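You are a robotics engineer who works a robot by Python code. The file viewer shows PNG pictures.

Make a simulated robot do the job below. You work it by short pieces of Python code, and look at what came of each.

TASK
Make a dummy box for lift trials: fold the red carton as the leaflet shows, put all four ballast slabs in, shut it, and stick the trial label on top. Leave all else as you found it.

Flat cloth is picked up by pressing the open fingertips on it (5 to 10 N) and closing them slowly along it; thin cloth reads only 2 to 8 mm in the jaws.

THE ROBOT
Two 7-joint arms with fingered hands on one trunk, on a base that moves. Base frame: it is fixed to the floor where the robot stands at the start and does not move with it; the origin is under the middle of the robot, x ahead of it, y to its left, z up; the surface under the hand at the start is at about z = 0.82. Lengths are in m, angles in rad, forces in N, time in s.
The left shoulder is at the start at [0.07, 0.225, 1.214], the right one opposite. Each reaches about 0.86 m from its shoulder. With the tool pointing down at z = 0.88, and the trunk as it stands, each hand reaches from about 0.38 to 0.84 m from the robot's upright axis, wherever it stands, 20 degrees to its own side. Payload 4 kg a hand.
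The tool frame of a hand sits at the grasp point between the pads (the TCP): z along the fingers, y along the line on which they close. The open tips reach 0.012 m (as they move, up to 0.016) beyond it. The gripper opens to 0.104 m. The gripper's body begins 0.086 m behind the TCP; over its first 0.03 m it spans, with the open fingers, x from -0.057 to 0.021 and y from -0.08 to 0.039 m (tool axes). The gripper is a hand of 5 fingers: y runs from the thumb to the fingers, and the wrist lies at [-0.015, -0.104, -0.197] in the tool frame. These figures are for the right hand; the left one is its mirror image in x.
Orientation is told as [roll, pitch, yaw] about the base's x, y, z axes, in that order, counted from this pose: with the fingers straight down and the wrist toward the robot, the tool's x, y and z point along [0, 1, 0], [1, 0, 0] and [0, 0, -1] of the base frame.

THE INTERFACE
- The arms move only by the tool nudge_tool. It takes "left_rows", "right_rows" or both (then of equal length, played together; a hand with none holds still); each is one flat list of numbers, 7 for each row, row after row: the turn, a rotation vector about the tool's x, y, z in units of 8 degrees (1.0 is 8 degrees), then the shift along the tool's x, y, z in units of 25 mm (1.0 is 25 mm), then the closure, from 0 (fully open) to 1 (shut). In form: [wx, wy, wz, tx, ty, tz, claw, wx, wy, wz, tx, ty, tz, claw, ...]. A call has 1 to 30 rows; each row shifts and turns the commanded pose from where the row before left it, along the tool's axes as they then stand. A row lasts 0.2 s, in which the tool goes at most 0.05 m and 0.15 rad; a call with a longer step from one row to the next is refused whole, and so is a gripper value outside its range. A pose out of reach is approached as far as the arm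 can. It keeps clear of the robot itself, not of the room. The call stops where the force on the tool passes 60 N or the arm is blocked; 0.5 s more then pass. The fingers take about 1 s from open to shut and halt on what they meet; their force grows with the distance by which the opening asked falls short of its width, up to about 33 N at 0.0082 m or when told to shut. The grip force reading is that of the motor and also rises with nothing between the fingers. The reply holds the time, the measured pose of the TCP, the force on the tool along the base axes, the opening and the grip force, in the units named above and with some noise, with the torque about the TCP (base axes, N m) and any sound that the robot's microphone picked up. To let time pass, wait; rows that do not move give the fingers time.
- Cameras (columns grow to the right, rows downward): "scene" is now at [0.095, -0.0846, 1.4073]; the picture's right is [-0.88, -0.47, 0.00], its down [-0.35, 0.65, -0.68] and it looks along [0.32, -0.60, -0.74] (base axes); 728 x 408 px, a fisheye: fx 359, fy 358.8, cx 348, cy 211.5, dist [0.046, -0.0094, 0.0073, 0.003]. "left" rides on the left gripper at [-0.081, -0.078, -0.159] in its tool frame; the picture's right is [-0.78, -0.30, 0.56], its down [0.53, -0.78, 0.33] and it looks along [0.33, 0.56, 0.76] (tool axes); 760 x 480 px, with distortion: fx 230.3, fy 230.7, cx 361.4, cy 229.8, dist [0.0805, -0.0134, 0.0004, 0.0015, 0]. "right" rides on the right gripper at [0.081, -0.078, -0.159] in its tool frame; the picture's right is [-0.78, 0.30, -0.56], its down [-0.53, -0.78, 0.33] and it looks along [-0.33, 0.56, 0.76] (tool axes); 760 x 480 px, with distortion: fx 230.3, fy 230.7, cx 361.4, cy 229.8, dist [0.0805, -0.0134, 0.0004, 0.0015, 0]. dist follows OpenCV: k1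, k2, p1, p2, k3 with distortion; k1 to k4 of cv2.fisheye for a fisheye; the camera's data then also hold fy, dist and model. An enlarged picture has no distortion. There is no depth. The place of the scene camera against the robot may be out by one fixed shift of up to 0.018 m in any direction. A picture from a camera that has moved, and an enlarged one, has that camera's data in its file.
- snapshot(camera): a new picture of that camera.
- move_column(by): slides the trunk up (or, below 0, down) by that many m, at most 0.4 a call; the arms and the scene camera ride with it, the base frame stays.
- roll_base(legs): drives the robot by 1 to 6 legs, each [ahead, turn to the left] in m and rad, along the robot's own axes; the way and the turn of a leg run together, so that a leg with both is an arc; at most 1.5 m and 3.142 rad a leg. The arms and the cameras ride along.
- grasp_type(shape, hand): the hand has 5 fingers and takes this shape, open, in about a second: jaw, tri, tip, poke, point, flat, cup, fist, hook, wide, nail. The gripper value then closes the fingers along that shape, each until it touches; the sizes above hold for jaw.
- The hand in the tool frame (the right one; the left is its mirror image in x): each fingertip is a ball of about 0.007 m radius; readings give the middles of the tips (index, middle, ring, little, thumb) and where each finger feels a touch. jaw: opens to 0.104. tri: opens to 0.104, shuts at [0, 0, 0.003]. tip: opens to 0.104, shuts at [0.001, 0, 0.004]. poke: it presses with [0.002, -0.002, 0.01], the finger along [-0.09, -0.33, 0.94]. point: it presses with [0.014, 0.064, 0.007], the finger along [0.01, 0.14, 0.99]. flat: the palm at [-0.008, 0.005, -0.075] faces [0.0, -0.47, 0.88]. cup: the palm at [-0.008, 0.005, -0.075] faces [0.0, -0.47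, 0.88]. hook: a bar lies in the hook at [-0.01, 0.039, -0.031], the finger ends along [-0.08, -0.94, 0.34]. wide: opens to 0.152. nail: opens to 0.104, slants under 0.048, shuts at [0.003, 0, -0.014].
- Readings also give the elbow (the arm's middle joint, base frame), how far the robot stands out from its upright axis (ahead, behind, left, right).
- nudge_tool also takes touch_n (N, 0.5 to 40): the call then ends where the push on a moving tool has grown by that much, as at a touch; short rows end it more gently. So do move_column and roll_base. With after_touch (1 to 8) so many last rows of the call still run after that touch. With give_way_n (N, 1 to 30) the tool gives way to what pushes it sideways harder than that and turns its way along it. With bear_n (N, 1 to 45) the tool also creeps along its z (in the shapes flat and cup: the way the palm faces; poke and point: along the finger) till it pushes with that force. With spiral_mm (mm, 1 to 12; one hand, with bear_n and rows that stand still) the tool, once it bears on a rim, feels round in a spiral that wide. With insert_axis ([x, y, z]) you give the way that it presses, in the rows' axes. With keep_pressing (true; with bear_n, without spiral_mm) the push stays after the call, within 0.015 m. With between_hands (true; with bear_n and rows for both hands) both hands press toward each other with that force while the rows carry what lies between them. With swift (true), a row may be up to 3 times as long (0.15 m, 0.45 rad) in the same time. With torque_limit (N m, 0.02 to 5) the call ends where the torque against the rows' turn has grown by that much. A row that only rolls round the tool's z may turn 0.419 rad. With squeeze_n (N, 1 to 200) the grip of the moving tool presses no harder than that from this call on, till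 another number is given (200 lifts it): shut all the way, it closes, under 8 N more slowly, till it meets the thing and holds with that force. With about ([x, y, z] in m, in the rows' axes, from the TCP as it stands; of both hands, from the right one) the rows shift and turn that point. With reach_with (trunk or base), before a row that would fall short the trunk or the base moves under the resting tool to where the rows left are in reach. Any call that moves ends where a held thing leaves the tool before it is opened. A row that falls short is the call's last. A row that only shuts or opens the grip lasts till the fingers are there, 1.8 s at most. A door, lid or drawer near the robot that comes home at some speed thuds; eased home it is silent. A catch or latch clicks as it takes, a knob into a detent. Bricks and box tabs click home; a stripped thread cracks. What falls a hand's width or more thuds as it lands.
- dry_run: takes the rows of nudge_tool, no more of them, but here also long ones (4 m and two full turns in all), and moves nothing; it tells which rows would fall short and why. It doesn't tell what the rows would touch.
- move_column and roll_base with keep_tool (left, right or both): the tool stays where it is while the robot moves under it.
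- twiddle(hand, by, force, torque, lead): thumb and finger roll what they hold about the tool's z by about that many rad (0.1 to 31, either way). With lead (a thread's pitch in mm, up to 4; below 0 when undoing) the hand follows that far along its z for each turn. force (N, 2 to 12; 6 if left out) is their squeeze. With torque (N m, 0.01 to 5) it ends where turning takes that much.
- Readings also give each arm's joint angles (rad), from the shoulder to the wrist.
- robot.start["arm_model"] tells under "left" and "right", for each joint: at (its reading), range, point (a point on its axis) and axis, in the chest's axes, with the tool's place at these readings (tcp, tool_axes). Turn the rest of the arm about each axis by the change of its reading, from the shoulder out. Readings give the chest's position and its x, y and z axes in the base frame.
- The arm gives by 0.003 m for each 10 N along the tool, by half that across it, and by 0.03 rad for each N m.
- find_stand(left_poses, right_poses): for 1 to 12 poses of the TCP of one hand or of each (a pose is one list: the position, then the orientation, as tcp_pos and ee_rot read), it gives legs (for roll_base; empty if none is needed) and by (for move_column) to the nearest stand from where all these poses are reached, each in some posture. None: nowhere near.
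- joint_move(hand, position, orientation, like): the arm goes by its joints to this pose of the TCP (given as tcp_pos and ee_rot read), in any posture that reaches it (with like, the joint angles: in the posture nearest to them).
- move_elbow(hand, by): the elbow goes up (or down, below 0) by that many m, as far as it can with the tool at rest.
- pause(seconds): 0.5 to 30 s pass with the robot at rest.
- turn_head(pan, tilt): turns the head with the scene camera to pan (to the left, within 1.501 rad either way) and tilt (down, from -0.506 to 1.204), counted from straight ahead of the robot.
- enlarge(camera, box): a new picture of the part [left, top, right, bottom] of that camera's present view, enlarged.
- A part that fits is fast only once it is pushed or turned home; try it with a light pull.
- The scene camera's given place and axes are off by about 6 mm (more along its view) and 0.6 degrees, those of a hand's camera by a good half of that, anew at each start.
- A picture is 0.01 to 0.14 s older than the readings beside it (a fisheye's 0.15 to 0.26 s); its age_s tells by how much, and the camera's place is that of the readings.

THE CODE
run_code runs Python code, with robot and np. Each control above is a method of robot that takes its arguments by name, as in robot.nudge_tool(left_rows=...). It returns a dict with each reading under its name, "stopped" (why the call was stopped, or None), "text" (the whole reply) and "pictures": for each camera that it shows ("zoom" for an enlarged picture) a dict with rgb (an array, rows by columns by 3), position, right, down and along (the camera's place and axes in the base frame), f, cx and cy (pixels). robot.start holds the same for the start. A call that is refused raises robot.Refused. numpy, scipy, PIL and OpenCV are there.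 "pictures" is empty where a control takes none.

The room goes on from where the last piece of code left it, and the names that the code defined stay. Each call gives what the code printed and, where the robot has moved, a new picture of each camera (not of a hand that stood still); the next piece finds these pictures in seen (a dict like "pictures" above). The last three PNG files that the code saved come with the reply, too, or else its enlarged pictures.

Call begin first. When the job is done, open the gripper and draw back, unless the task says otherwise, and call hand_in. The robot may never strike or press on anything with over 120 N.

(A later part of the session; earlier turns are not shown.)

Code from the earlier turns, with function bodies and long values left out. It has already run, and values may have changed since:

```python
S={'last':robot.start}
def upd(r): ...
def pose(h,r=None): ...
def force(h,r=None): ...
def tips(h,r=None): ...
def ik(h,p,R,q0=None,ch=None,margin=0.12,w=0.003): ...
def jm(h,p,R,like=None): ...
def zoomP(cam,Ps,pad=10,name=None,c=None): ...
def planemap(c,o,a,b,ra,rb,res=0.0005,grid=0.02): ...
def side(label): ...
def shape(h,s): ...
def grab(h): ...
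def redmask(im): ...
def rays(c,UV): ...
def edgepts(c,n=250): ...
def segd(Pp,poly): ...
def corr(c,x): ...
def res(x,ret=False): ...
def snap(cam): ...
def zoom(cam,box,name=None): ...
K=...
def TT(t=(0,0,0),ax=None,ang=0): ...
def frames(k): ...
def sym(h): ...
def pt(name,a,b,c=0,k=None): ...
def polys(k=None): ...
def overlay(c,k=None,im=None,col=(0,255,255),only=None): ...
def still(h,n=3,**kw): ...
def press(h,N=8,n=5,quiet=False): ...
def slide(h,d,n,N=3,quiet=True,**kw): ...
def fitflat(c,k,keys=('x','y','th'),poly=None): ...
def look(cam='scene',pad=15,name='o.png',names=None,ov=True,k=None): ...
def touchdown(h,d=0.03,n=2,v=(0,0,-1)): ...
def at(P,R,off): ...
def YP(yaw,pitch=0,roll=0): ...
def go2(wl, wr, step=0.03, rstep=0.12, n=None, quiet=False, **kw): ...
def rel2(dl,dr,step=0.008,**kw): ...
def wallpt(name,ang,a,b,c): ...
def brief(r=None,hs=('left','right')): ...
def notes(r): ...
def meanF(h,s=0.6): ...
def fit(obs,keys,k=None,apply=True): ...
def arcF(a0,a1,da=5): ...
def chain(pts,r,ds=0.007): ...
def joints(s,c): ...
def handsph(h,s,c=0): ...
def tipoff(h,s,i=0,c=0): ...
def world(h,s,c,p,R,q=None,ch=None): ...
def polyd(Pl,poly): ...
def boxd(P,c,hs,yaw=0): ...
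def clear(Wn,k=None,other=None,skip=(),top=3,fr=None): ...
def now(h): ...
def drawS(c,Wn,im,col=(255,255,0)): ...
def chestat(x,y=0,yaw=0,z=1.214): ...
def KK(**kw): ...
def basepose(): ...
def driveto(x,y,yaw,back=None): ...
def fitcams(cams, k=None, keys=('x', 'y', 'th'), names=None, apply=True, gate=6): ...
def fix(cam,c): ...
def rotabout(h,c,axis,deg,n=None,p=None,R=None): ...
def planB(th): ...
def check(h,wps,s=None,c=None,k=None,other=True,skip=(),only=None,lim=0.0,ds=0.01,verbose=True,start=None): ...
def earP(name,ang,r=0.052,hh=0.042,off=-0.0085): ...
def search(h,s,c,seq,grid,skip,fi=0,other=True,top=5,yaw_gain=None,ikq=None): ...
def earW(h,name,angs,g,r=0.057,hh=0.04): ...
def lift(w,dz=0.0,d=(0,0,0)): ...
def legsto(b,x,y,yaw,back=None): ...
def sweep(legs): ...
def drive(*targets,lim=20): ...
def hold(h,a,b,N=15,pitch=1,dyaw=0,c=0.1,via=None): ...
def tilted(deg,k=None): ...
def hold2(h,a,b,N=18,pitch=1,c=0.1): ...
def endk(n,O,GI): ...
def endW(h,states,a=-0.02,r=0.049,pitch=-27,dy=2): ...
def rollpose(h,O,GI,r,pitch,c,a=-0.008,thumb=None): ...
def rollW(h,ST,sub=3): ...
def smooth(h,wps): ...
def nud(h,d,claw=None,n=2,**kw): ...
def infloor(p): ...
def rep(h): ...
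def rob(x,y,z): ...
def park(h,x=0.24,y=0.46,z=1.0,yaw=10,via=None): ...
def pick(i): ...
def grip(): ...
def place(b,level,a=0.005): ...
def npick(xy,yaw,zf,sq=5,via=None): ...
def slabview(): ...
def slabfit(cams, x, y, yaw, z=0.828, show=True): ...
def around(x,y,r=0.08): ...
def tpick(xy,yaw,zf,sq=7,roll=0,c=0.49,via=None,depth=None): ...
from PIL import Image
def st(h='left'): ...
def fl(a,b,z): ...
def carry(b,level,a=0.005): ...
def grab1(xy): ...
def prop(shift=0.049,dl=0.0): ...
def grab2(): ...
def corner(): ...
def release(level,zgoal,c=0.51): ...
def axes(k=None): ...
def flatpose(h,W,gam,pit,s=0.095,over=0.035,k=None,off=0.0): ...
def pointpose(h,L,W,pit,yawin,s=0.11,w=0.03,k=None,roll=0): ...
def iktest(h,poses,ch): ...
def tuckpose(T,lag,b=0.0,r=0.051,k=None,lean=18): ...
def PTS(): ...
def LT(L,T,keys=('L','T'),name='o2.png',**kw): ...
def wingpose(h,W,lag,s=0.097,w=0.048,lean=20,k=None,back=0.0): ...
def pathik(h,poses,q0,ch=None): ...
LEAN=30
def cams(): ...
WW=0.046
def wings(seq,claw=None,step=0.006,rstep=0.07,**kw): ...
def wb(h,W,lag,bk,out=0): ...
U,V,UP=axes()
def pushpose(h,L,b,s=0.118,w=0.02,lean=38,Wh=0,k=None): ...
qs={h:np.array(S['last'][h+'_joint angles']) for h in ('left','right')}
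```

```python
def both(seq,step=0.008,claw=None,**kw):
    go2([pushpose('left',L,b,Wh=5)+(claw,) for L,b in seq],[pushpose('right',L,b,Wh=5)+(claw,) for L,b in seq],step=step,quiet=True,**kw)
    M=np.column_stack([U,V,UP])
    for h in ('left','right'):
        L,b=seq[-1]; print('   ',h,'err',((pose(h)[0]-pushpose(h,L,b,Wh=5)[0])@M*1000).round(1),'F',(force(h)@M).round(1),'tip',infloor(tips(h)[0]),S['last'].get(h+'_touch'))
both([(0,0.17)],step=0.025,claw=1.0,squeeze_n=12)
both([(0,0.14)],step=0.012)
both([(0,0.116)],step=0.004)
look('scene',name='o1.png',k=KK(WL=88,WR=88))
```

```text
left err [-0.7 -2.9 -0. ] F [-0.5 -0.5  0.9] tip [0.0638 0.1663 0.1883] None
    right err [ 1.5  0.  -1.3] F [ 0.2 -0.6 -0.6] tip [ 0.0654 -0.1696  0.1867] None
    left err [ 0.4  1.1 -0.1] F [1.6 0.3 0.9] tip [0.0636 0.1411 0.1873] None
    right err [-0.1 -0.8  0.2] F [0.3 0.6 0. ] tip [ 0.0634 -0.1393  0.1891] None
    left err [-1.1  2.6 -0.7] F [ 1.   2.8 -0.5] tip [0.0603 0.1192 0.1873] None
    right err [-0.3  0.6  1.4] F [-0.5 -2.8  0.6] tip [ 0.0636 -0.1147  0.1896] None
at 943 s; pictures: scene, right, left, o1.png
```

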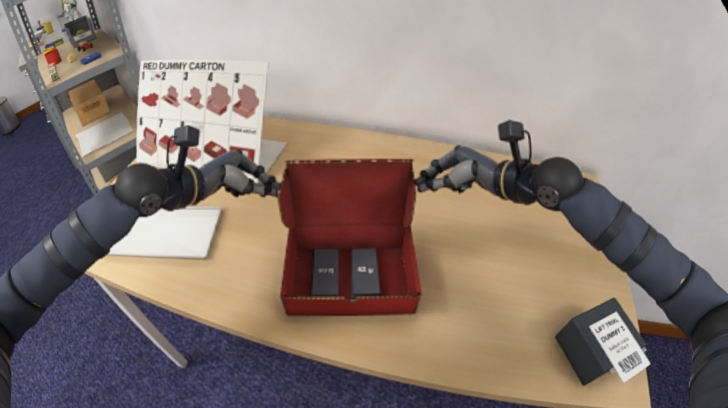

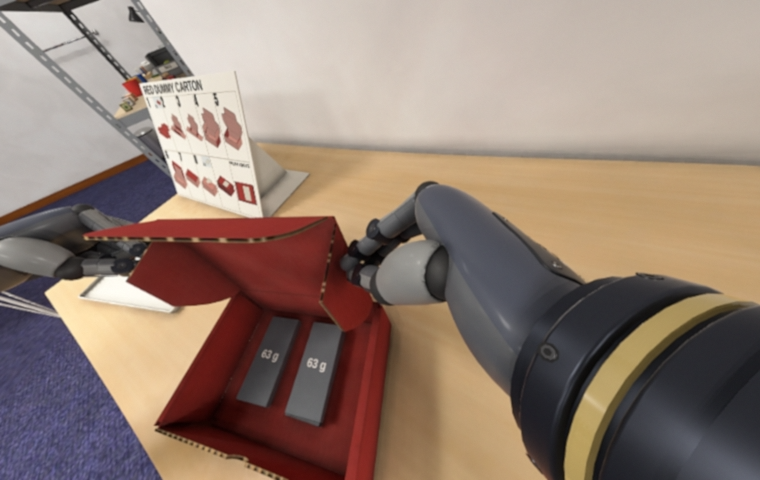

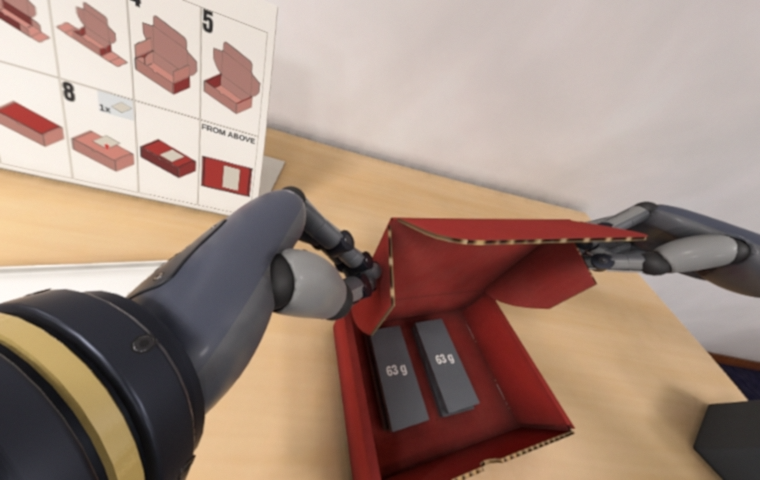

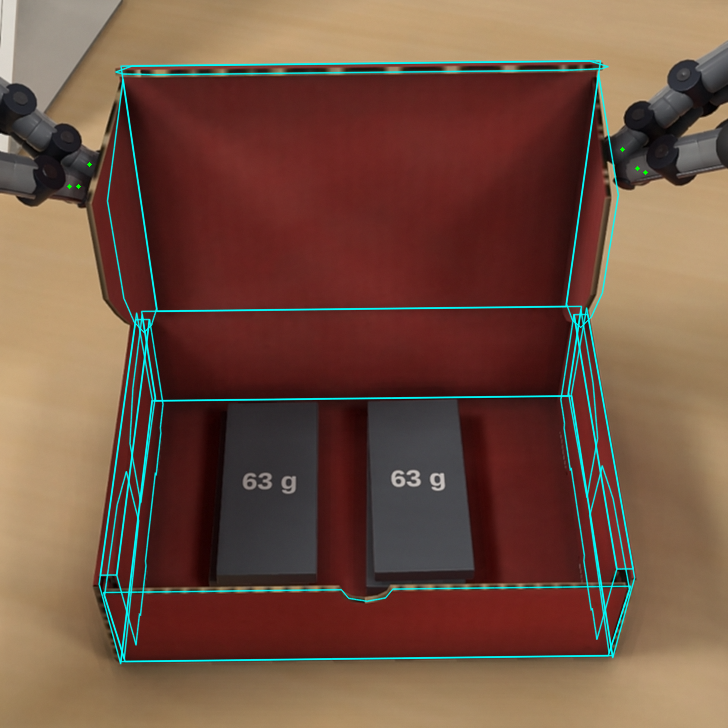

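```python
print(S['last']['text'])
for h in ('left','right'):
    print(h,[infloor(t).round(4).tolist() for t in tips(h)[[0,1,4]]])
print(infloor(pt('L',0.118,0,0)))
a=zoom('right',[300,210,420,330]); b_=zoom('left',[310,210,430,330])
c1=zoom('scene',[255,155,315,215]); c2=zoom('scene',[385,155,445,215])
im=np.hstack([a['rgb'][:, 100:660],b_['rgb'][:,100:660]]); Image.fromarray(im).save('z1.png')
Image.fromarray(np.hstack([c1['rgb'],c2['rgb']])).resize((1100,550)).save('z2.png')
```

```text
time: 942.7
left_tcp_pos: [0.6703, 0.0396, 1.0038]
left_ee_rot: [-0.902, 0.001, -0.038]
left_force: [1.3, 2.7, -0.5]
left_ft_torque: [-0.01, 0.01, 0.03]
left_width: 0.0
left_grip_force: 10.0
left_shape: tri
left_fingertips: [[-0.0078, 0.0003, 0.0026], [0.0089, 0.0007, 0.0022], [0.0244, -0.005, -0.0625], [0.0372, -0.0062, -0.0688], [0.0011, -0.006, 0.0025]]
left_joint angles: [0.768, 0.909, -0.857, 1.911, 1.033, -0.695, 1.25]
left_elbow: [0.3701, 0.4397, 1.0687]
right_tcp_pos: [0.6414, -0.2076, 1.0059]
right_ee_rot: [0.907, -0.001, -0.21]
right_force: [-0.8, -2.7, 0.6]
right_ft_torque: [0.08, -0.02, -0.03]
right_width: 0.0
right_grip_force: 12.2
right_shape: tri
right_fingertips: [[0.0089, 0.0027, 0.0038], [-0.0099, 0.0046, 0.0029], [-0.0256, -0.0049, -0.0634], [-0.0361, -0.007, -0.0675], [-0.0001, -0.0023, 0.002]]
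right_joint angles: [0.796, 0.951, -0.885, 1.883, 1.134, -0.651, 1.173]
right_elbow: [0.245, -0.5109, 1.0799]
left joints allow a turn about the tool's z of: [0.349, -2.443]
right joints allow a turn about the tool's z of: [2.443, -0.175]
trunk travel left (down, up): [-0.709, 0.231]
robot x, y, heading: [0.0858, -0.0015, -0.13]
stands out: [0.623, 0.27, 0.556, 0.564]
chest position: [0.0845, -0.0028, 1.2148]
chest axes: [[0.9915, -0.1299, -0.0002], [0.1299, 0.9915, 0.0002], [0.0001, -0.0002, 1.0]]
head pan, tilt: [0.0, 0.798]
left [[0.0603, 0.1192, 0.1873], [0.0598, 0.1299, 0.1745], [0.0536, 0.1243, 0.1804]]
right [[0.0636, -0.1147, 0.1896], [0.0644, -0.1271, 0.1753], [0.058, -0.1211, 0.1836]]
[0.0882 0.     0.1862]
at 943 s; pictures: z1.png, z2.png
```

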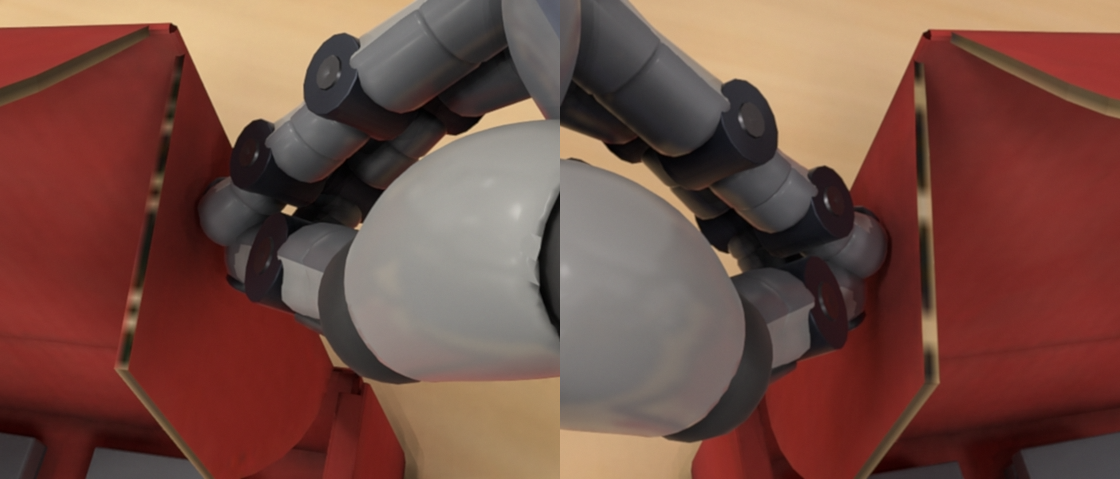

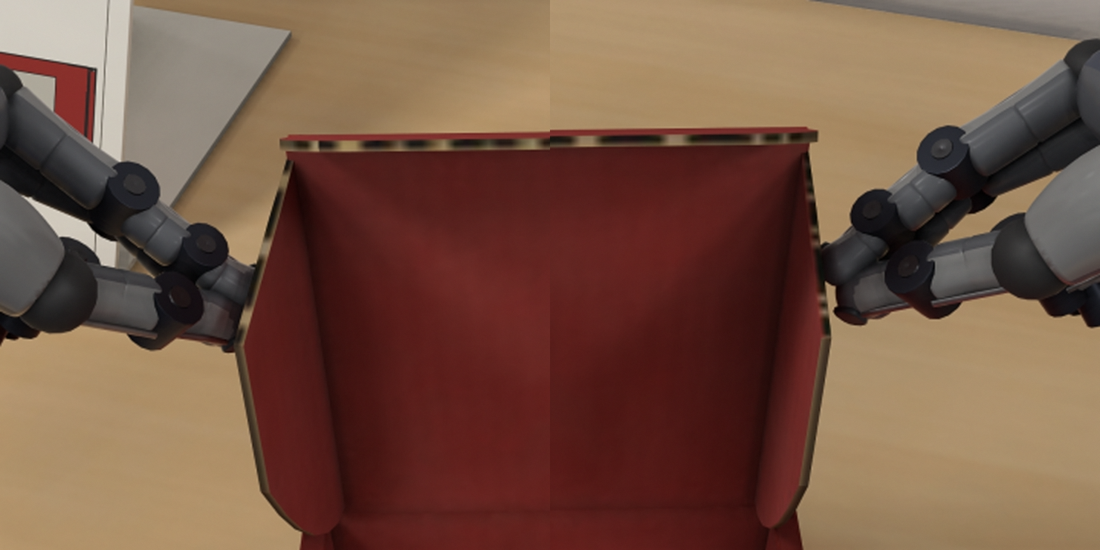

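```python
PS={'s':0.124,'w':0.007}
def both(seq,step=0.008,claw=None,**kw):
    f=lambda h,L,b: pushpose(h,L,b,Wh=5,s=PS['s'],w=PS['w'])
    go2([f('left',L,b)+(claw,) for L,b in seq],[f('right',L,b)+(claw,) for L,b in seq],step=step,quiet=True,**kw)
    M=np.column_stack([U,V,UP])
    for h in ('left','right'):
        L,b=seq[-1]; print('   ',h,'err',((pose(h)[0]-f(h,L,b)[0])@M*1000).round(1),'F',(force(h)@M).round(1),'tip',infloor(tips(h)[0]))
rel2(V*0.018,-V*0.018,quiet=True)
both([(0,0.132)],step=0.008)
both([(0,0.114)],step=0.003)
upd(robot.pause(seconds=0.6))
M=np.column_stack([U,V,UP]); print(force('left')@M,force('right')@M)
look('scene',name='o1.png',k=KK(WL=90,WR=90))
```

```text
left err [-0.8 -1.  -1.5] F [-0.1  0.6  0. ] tip [0.0739 0.1316 0.1917]
    right err [1.8 0.8 0.8] F [-0.7 -0.5  0.7] tip [ 0.0784 -0.1298  0.1945]
    left err [1.1 0.6 0.2] F [0.7 2.3 0.1] tip [0.0772 0.1138 0.1937]
    right err [-2.2 -1.6  0.1] F [ 0.5 -2.5 -0.2] tip [ 0.0737 -0.1133  0.1939]
[-0.0792  1.5012  0.2   ] [ 0.8375 -3.6261  1.2   ]
at 947 s; pictures: scene, right, left, o1.png
```

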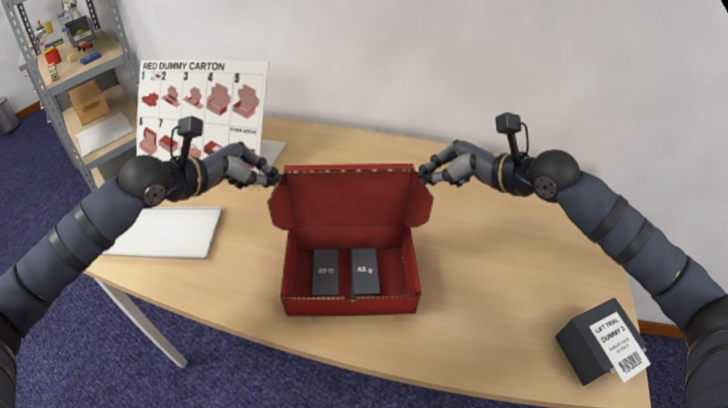

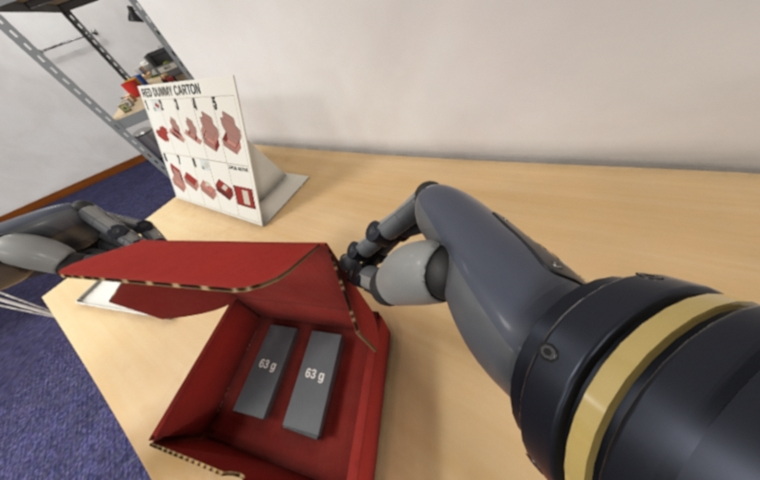

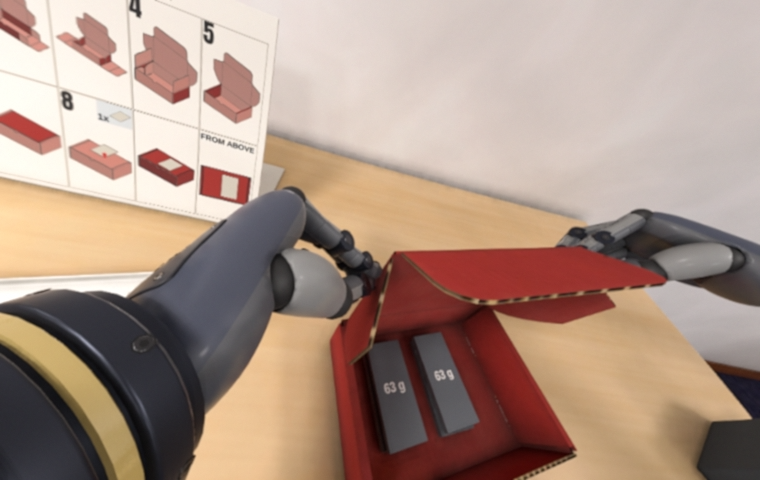

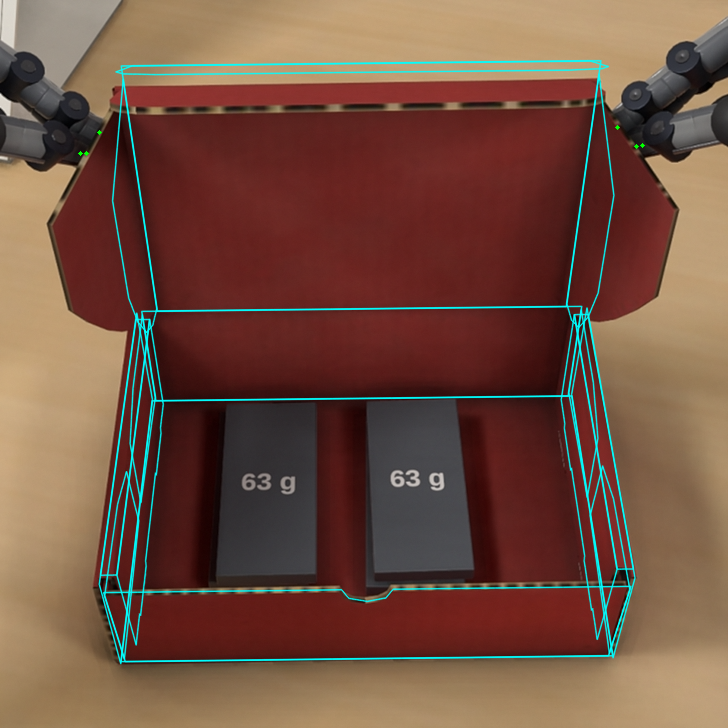

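```python
rel2(V*0.022,-V*0.022,quiet=True)
fitcams(cams(),keys=('L','T','WL','WR','x','y','th'))
U,V,UP=axes()
PS.update(s=0.122,w=0.0165)
def both(seq,step=0.008,claw=None,**kw):
    f=lambda h,L,b: pushpose(h,L,b,Wh=5,s=PS['s'],w=PS['w'])
    go2([f('left',L,b)+(claw,) for L,b in seq],[f('right',L,b)+(claw,) for L,b in seq],step=step,quiet=True,**kw)
    M=np.column_stack([U,V,UP])
    for h in ('left','right'):
        L,b=seq[-1]; print('   ',h,'err',((pose(h)[0]-f(h,L,b)[0])@M*1000).round(1),'F',(force(h)@M).round(1),'tip',infloor(tips(h)[0]))
L0_=K['L']
both([(L0_,0.138)],step=0.008)
both([(L0_,0.1135)],step=0.003)
upd(robot.pause(seconds=0.6))
M=np.column_stack([U,V,UP]); print(force('left')@M,force('right')@M)
look('scene',name='o1.png',k=KK(WL=90,WR=90))
```

```text
{'L': 1.4832, 'T': 59.6684, 'WL': 55.3906, 'WR': 61.7223, 'x': 0.4946, 'y': 0.0669, 'th': 17.2197} med 1.95
    left err [ 1.5 -0.1  0.1] F [-0.5 -0.2 -1. ] tip [0.0623 0.1381 0.1911]
    right err [1.2 1.9 0.8] F [ 0.  -0.3 -0.9] tip [ 0.067  -0.1353  0.1935]
    left err [-0.5  1.2 -0. ] F [ 1.1  2.1 -0.6] tip [0.0619 0.1142 0.1915]
    right err [-2.1 -3.8 -0.2] F [-0.2 -2.7  0.6] tip [ 0.0618 -0.1167  0.1916]
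[ 0.4791  3.7776 -0.2   ] [-0.0255 -4.2296 -0.8   ]
at 954 s; pictures: scene, right, left, o1.png
```

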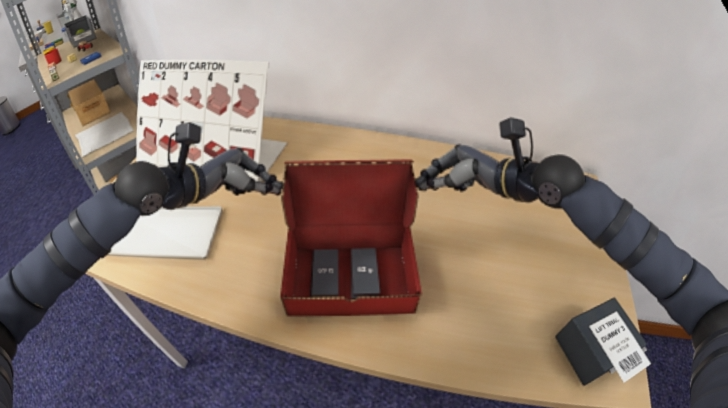

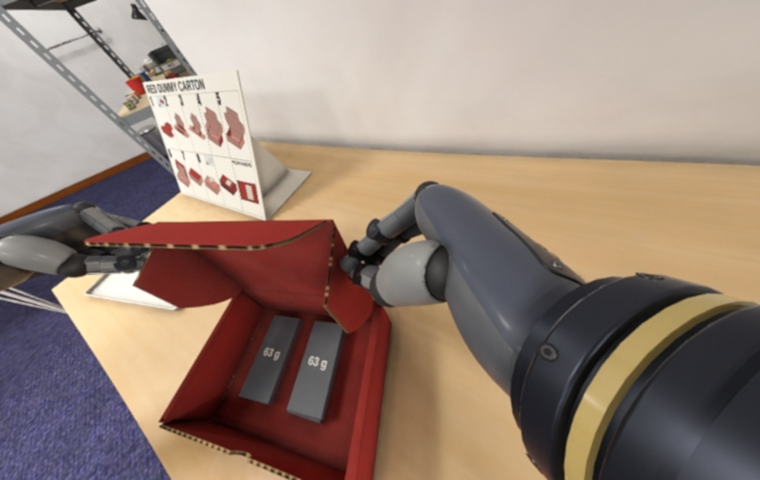

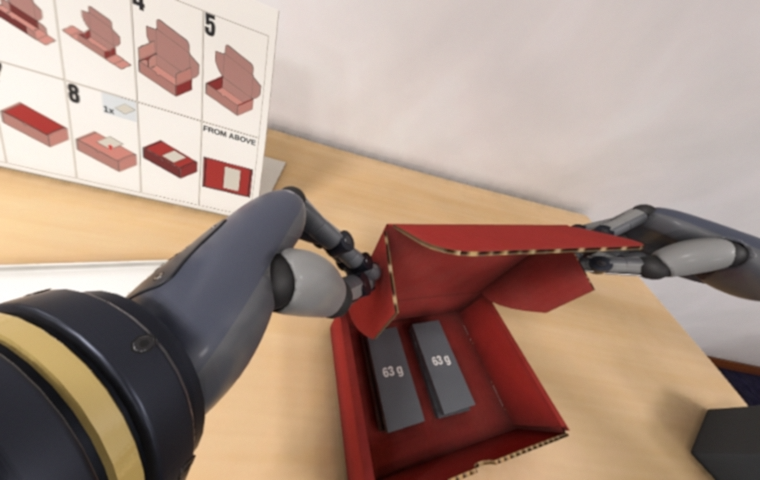

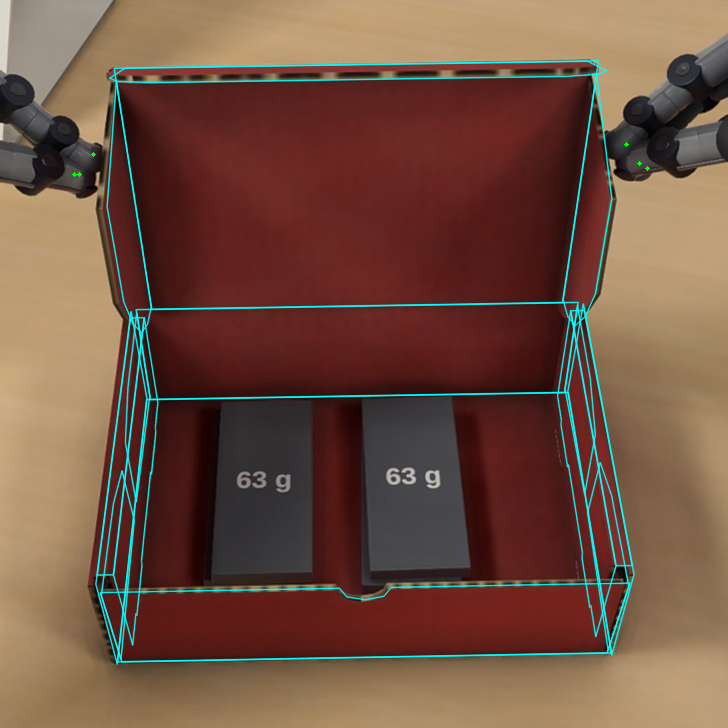

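```python
K['th']=16.8; K['y']=0.0675
U,V,UP=axes()
CUR={'L':1.5}
def arc(L1,db=0.0,s=0.122,w=0.022,step=0.005,n=6):
    f=lambda L: pt('L',s,0,w,KK(L=L))
    Ls=np.linspace(CUR['L'],L1,n+1)[1:]
    (pl,Rl),(pr,Rr)=pose('left'),pose('right')
    wl=[(pl+f(L)-f(CUR['L'])-V*db*(i+1)/n,Rl,None) for i,L in enumerate(Ls)]
    wr=[(pr+f(L)-f(CUR['L'])+V*db*(i+1)/n,Rr,None) for i,L in enumerate(Ls)]
    go2(wl,wr,step=step,quiet=True); CUR['L']=L1
    M=np.column_stack([U,V,UP])
    for h in ('left','right'): print('   ',h,'F',(force(h)@M).round(1),'tip',infloor(tips(h)[0]))
rel2(-V*0.0015,V*0.0015,quiet=True)
arc(18)
look('scene',name='o1.png',k=KK(WL=92,WR=92,L=18))
look('right',name='o2.png',k=KK(WL=92,WR=92,L=18))
```

```text
left F [-0.5  1.7  0. ] tip [0.0245 0.1129 0.1815]
    right F [-0.1 -2.9  0.3] tip [ 0.0288 -0.1148  0.182 ]
at 961 s; pictures: scene, right, left, o1.png, o2.png
```

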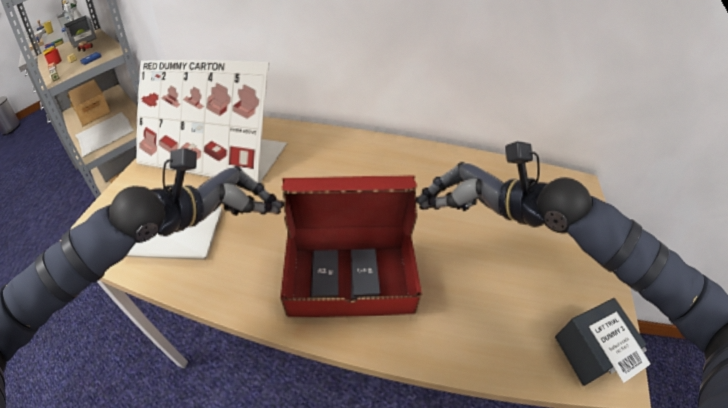

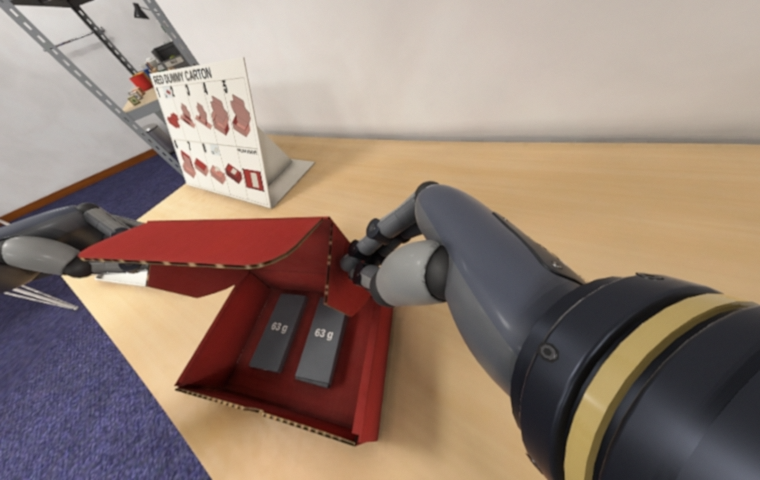

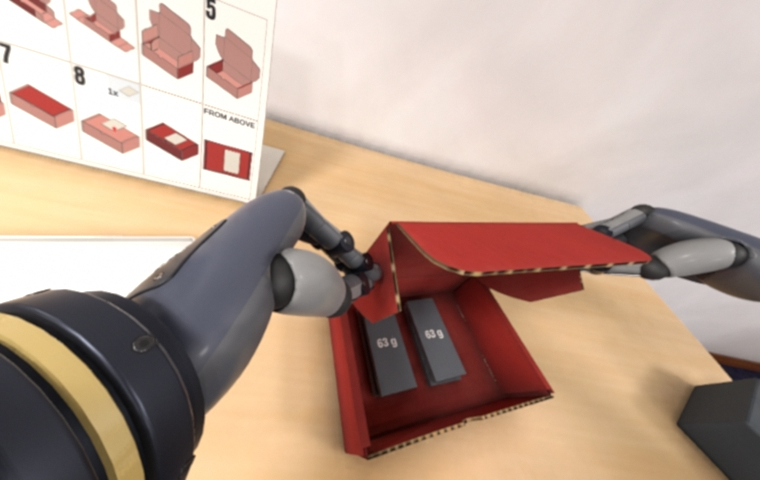

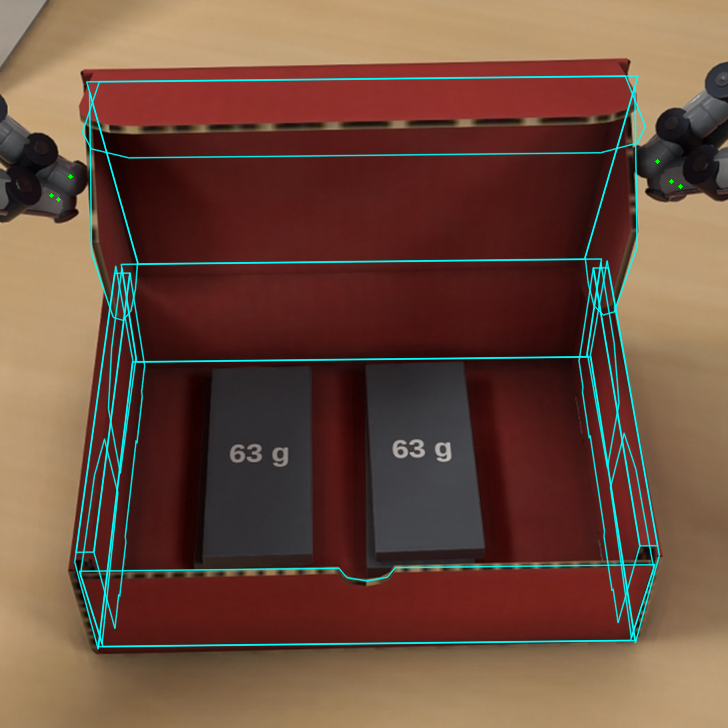

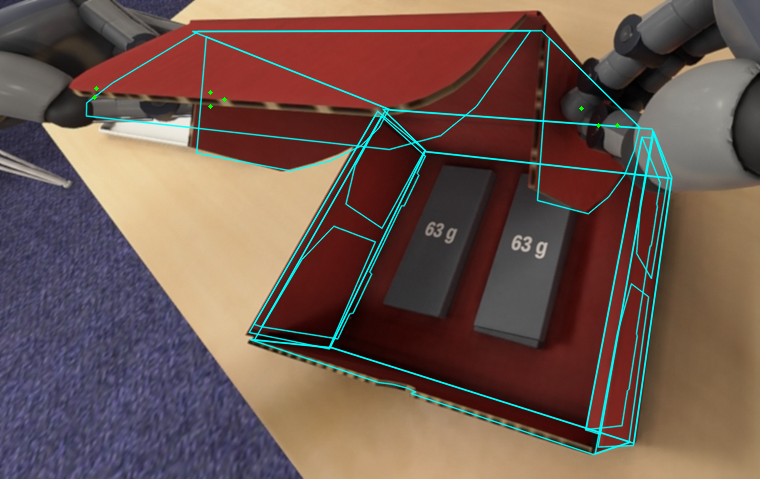

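```python
arc(38,db=0.0005,w=0.025)
fitcams(cams(),k=KK(WL=92,WR=92,L=33),keys=('L','T','WL','WR','x','y','th'),apply=False)
look('scene',name='o1.png',k=KK(WL=92,WR=92,L=33))
look('right',name='o2.png',ov=False,k=KK(WL=92,WR=92,L=33))
look('left',name='o3.png',ov=False,k=KK(WL=92,WR=92,L=33))
```

```text
left F [-0.7  0.  -0.4] tip [-0.0088  0.1127  0.1567]
    right F [0.7 0.4 0.9] tip [-0.0069 -0.1125  0.1549]
{'L': 5.9035, 'T': 77.083, 'WL': 67.5441, 'WR': 70.5528, 'x': 0.4934, 'y': 0.0675, 'th': 17.449} med 2.29
at 969 s; pictures: scene, right, left, o1.png, o2.png, o3.png
```

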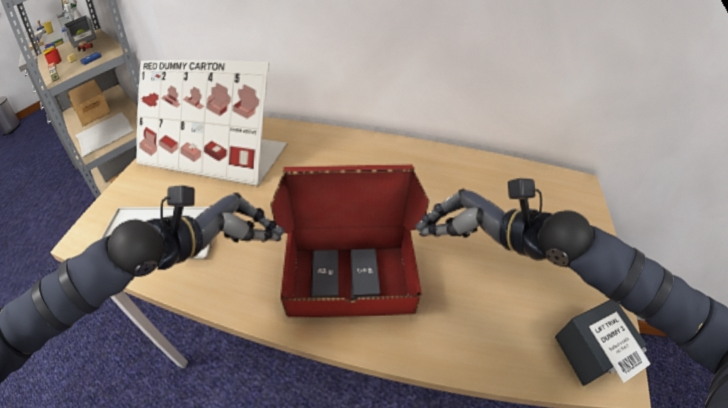

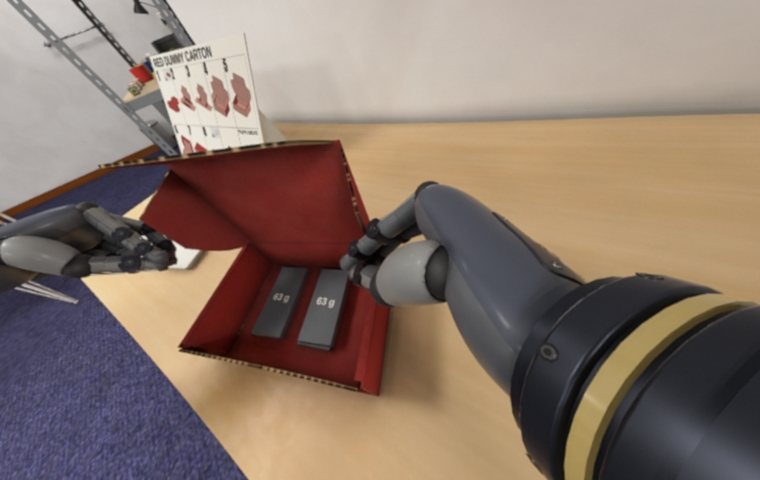

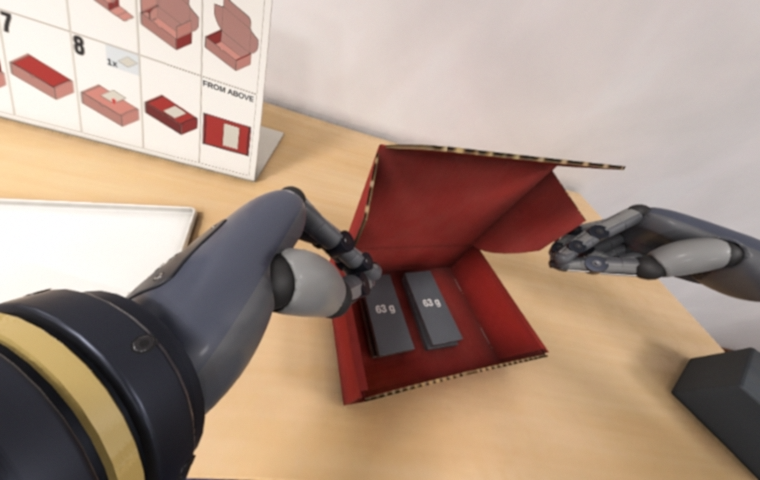

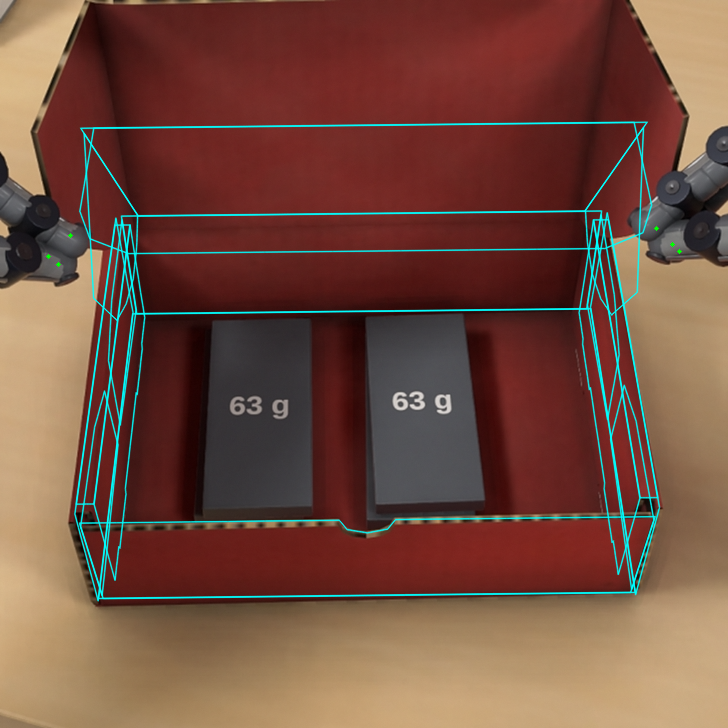

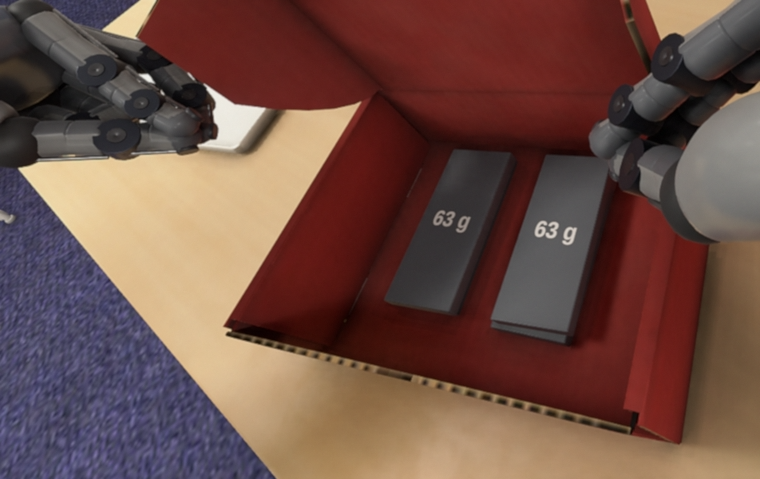

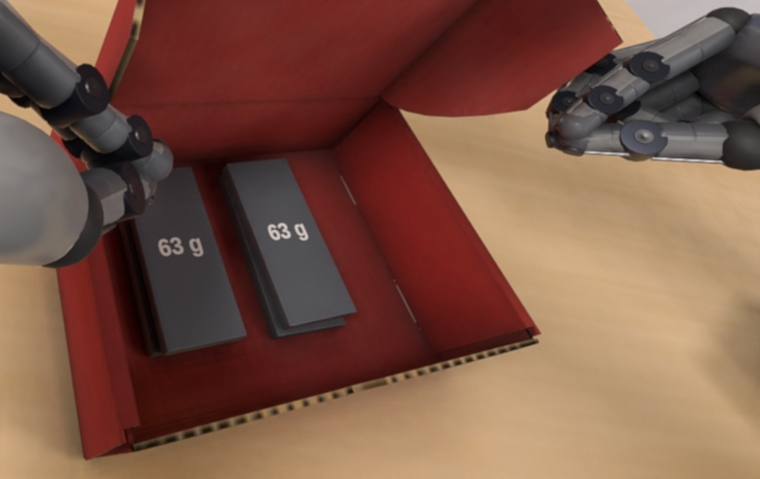

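```python
rel2(V*0.08+UP*0.02,-V*0.08+UP*0.02,step=0.02,quiet=True)
K.update(L=5,WL=66,WR=68)
fitcams(cams(),keys=('L','T','WL','WR','x','y','th'))
U,V,UP=axes()
def wingpose2(h,W,lag,L,lean,s=0.106,w=0.044,k=None,back=0.0):
    k=dict(k or K); k['L']=L
    U,V,UP=axes(k); sg=1 if h=='left' else -1
    o=pt('L',0,0,0,k); es=pt('L',1,0,0,k)-o; eb=pt('L',0,1,0,k)-o; ec=pt('L',0,0,1,k)-o
    P=o+s*es+sg*0.1048*eb+w*(sg*np.cos(np.radians(W))*eb+np.sin(np.radians(W))*ec)
    a=np.radians(W-lag); l=np.radians(lean)
    d=sg*np.cos(a)*V-np.sin(a)*U; yt=sg*np.sin(a)*V+np.cos(a)*U
    zt=-d*np.cos(l)-UP*np.sin(l)
    R=np.column_stack([np.cross(yt,zt),yt,zt])
    return P-R@np.array([0,0,0.004+back]),R
L1_=K['L']
seq2=[(67,5,L1_,22,0.04),(67,5,L1_,22,0),(80,13,L1_,22,0),(92,22,L1_,22,0),(92,22,20,20,0),(92,22,35,18,0),(92,22,45,16,0),(92,22,52,15,0),(92,22,58,15,0)]
qs={h:np.array(S['last'][h+'_joint angles']) for h in ('left','right')}
for W,lag,L,lean,bk in seq2:
    ws={}; o=[]
    for h in ('left','right'):
        p,R=wingpose2(h,W,lag,L,lean,back=bk)
        q,e1,e2=ik(h,p,R,q0=qs[h]); qs[h]=q; o.append((round(e1*1000,1),q.round(2)))
        ws[h]=world(h,'tri',1.0,p,R,q)
    print(W,lag,L,o[0],o[1][0],clear(ws['left'],KK(WL=W,WR=W,L=L),other=ws['right'],top=5)[1:])
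look('scene',name='o1.png')
```

```text
{'L': 6.7737, 'T': 55.0234, 'WL': 68.7406, 'WR': 70.6018, 'x': 0.4925, 'y': 0.0671, 'th': 17.6216} med 1.18
67 5 6.773722207423934 (np.float64(0.1), array([ 0.17,  0.39, -0.69,  2.34, -0.61, -1.44,  2.23])) 0.1 [(61.7, 'indexT', 'T'), (68.5, 'indexT', 'L'), (102.4, 'little', 'GL'), (102.4, 'little', 'OL')]
67 5 6.773722207423934 (np.float64(0.0), array([ 0.23,  0.34, -0.71,  2.2 , -0.62, -1.39,  2.25])) 0.0 [(32.3, 'indexT', 'L'), (48.3, 'indexT', 'T'), (81.3, 'little', 'GL'), (81.3, 'little', 'OL')]
80 13 6.773722207423934 (np.float64(0.0), array([ 0.24,  0.25, -0.75,  2.16, -0.73, -1.47,  2.27])) 0.0 [(31.3, 'indexT', 'L'), (46.3, 'indexT', 'T'), (76.5, 'little', 'GL'), (76.5, 'little', 'OL')]
92 22 6.773722207423934 (np.float64(0.0), array([ 0.25,  0.19, -0.78,  2.12, -0.81, -1.53,  2.28])) 0.0 [(30.2, 'indexT', 'L'), (44.7, 'indexT', 'T'), (52.4, 'wrist', 'other'), (73.5, 'little', 'GL')]
92 22 20 (np.float64(0.0), array([ 0.18,  0.22, -0.82,  2.15, -0.88, -1.5 ,  2.36])) 0.0 [(29.0, 'indexT', 'L'), (45.0, 'indexT', 'T'), (53.8, 'wrist', 'other'), (57.6, 'little', 'GL')]
92 22 35 (np.float64(0.0), array([ 0.1 ,  0.26, -0.87,  2.14, -0.97, -1.46,  2.48])) 0.0 [(27.9, 'indexT', 'L'), (33.4, 'thenar', 'T'), (34.4, 'little', 'GL'), (34.4, 'little', 'OL')]
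92 22 45 (np.float64(0.0), array([ 0.06,  0.29, -0.89,  2.11, -1.04, -1.42,  2.58])) 0.0 [(15.7, 'little', 'OL'), (16.2, 'little', 'GL'), (18.0, 'little', 'F'), (19.3, 'little', 'IL')]
92 22 52 (np.float64(0.0), array([ 0.04,  0.3 , -0.91,  2.08, -1.08, -1.4 ,  2.65])) 0.0 [(4.5, 'little', 'OL'), (6.0, 'little', 'F'), (6.9, 'little', 'GL'), (8.3, 'little', 'EFL')]
92 22 58 (np.float64(0.0), array([ 0.02,  0.31, -0.92,  2.05, -1.09, -1.39,  2.69])) 0.0 [(1.5, 'ring', 'OL'), (1.8, 'ring', 'GL'), (2.4, 'little', 'F'), (2.8, 'little', 'EFL')]
at 974 s; pictures: scene, right, left, o1.png
```

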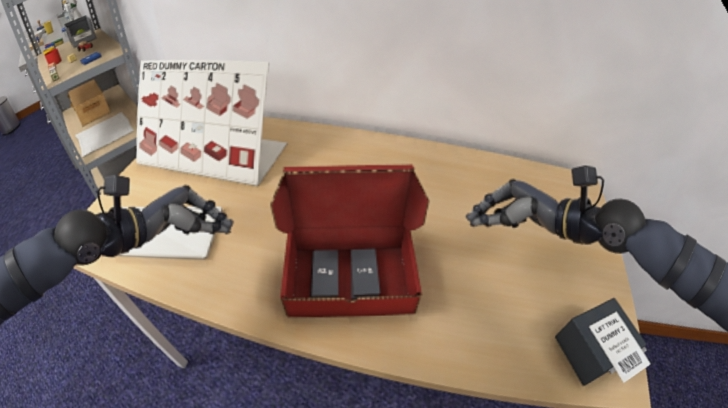

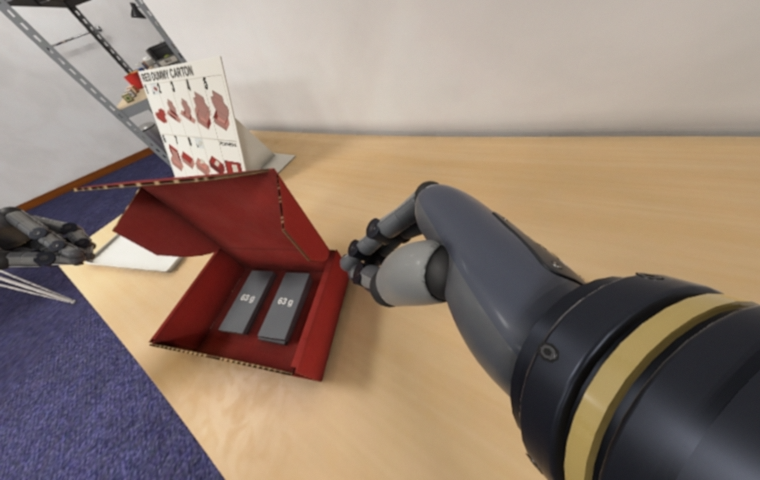

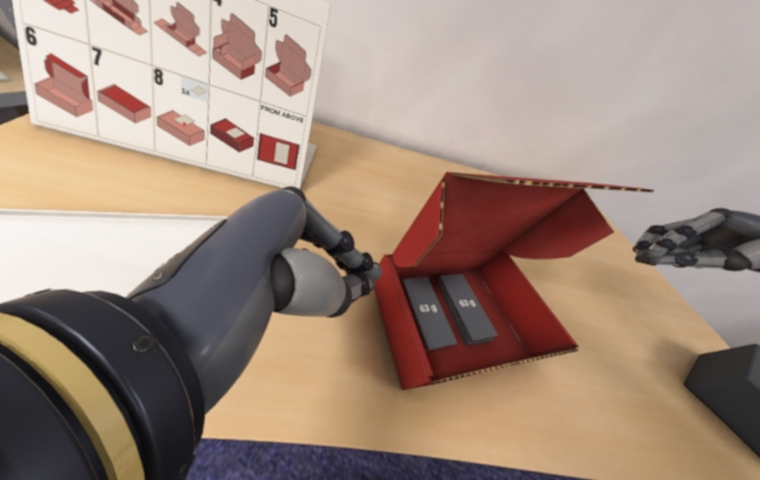

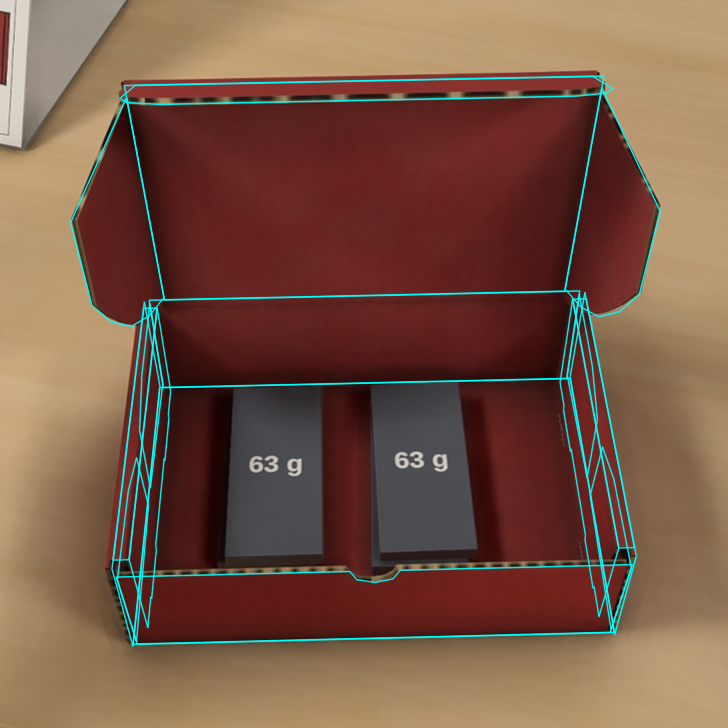

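```python
K['y']=0.068
def wings2(seq,claw=None,step=0.006,rstep=0.07,**kw):
    f=lambda h,x: wingpose2(h,x[0],x[1],x[2],x[3],back=(x[4] if len(x)>4 else 0))
    go2([f('left',x)+(claw,) for x in seq],[f('right',x)+(claw,) for x in seq],step=step,rstep=rstep,quiet=True,**kw)
    M=np.column_stack([U,V,UP])
    for h in ('left','right'):
        print('   ',h,'err',((pose(h)[0]-f(h,seq[-1])[0])@M*1000).round(1),'F',(force(h)@M).round(1),S['last'][h+'_ft_torque'],S['last'][h+'_joint angles'],S['last'].get(h+'_touch'))
pre=[(69,30,L1_,25,0.07),(69,3,L1_,22,0.05),(69,3,L1_,22,0.0)]
for h in ('left','right'):
    print(check(h,[wingpose2(h,x[0],x[1],x[2],x[3],back=x[4]) for x in pre],s='tri',c=0.65,lim=5))
wings2(pre[:2],claw=0.65,step=0.02,rstep=0.12)
wings2(pre[2:],claw=0.65,step=0.012)
look('right',name='o2.png'); look('left',name='o3.png')
```

```text
check left ik -0.0 [(16.6, 'thumbT', 'WL'), (38.6, 'indexT', 'L'), (54.7, 'indexT', 'T'), (79.3, 'little', 'GL')]
True
check right ik -0.0 [(14.7, 'thumbT', 'WR'), (38.6, 'indexT', 'L'), (54.7, 'indexT', 'T'), (79.3, 'little', 'GR')]
True
    left err [-0.3 -1.6 -1.9] F [ 0.1 -0.1  0.2] [0.02, 0.0, 0.02] [0.182, 0.36, -0.744, 2.351, -0.691, -1.545, 2.246] None
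    right err [0.2 0.2 0.2] F [-0.4 -0.3 -0.2] [0.01, 0.0, 0.03] [0.195, 0.473, -0.705, 2.37, -0.574, -1.484, 2.285] None
    left err [0.8 0.8 2. ] F [ 0.3  0.1 -0.3] [-0.02, 0.0, -0.03] [0.258, 0.309, -0.742, 2.182, -0.672, -1.468, 2.288] None
    right err [-0.4  0.7 -0.8] F [0.7 0.2 0.1] [0.02, 0.0, -0.02] [0.276, 0.391, -0.726, 2.194, -0.574, -1.426, 2.307] None
at 980 s; pictures: scene, right, left, o2.png, o3.png
```

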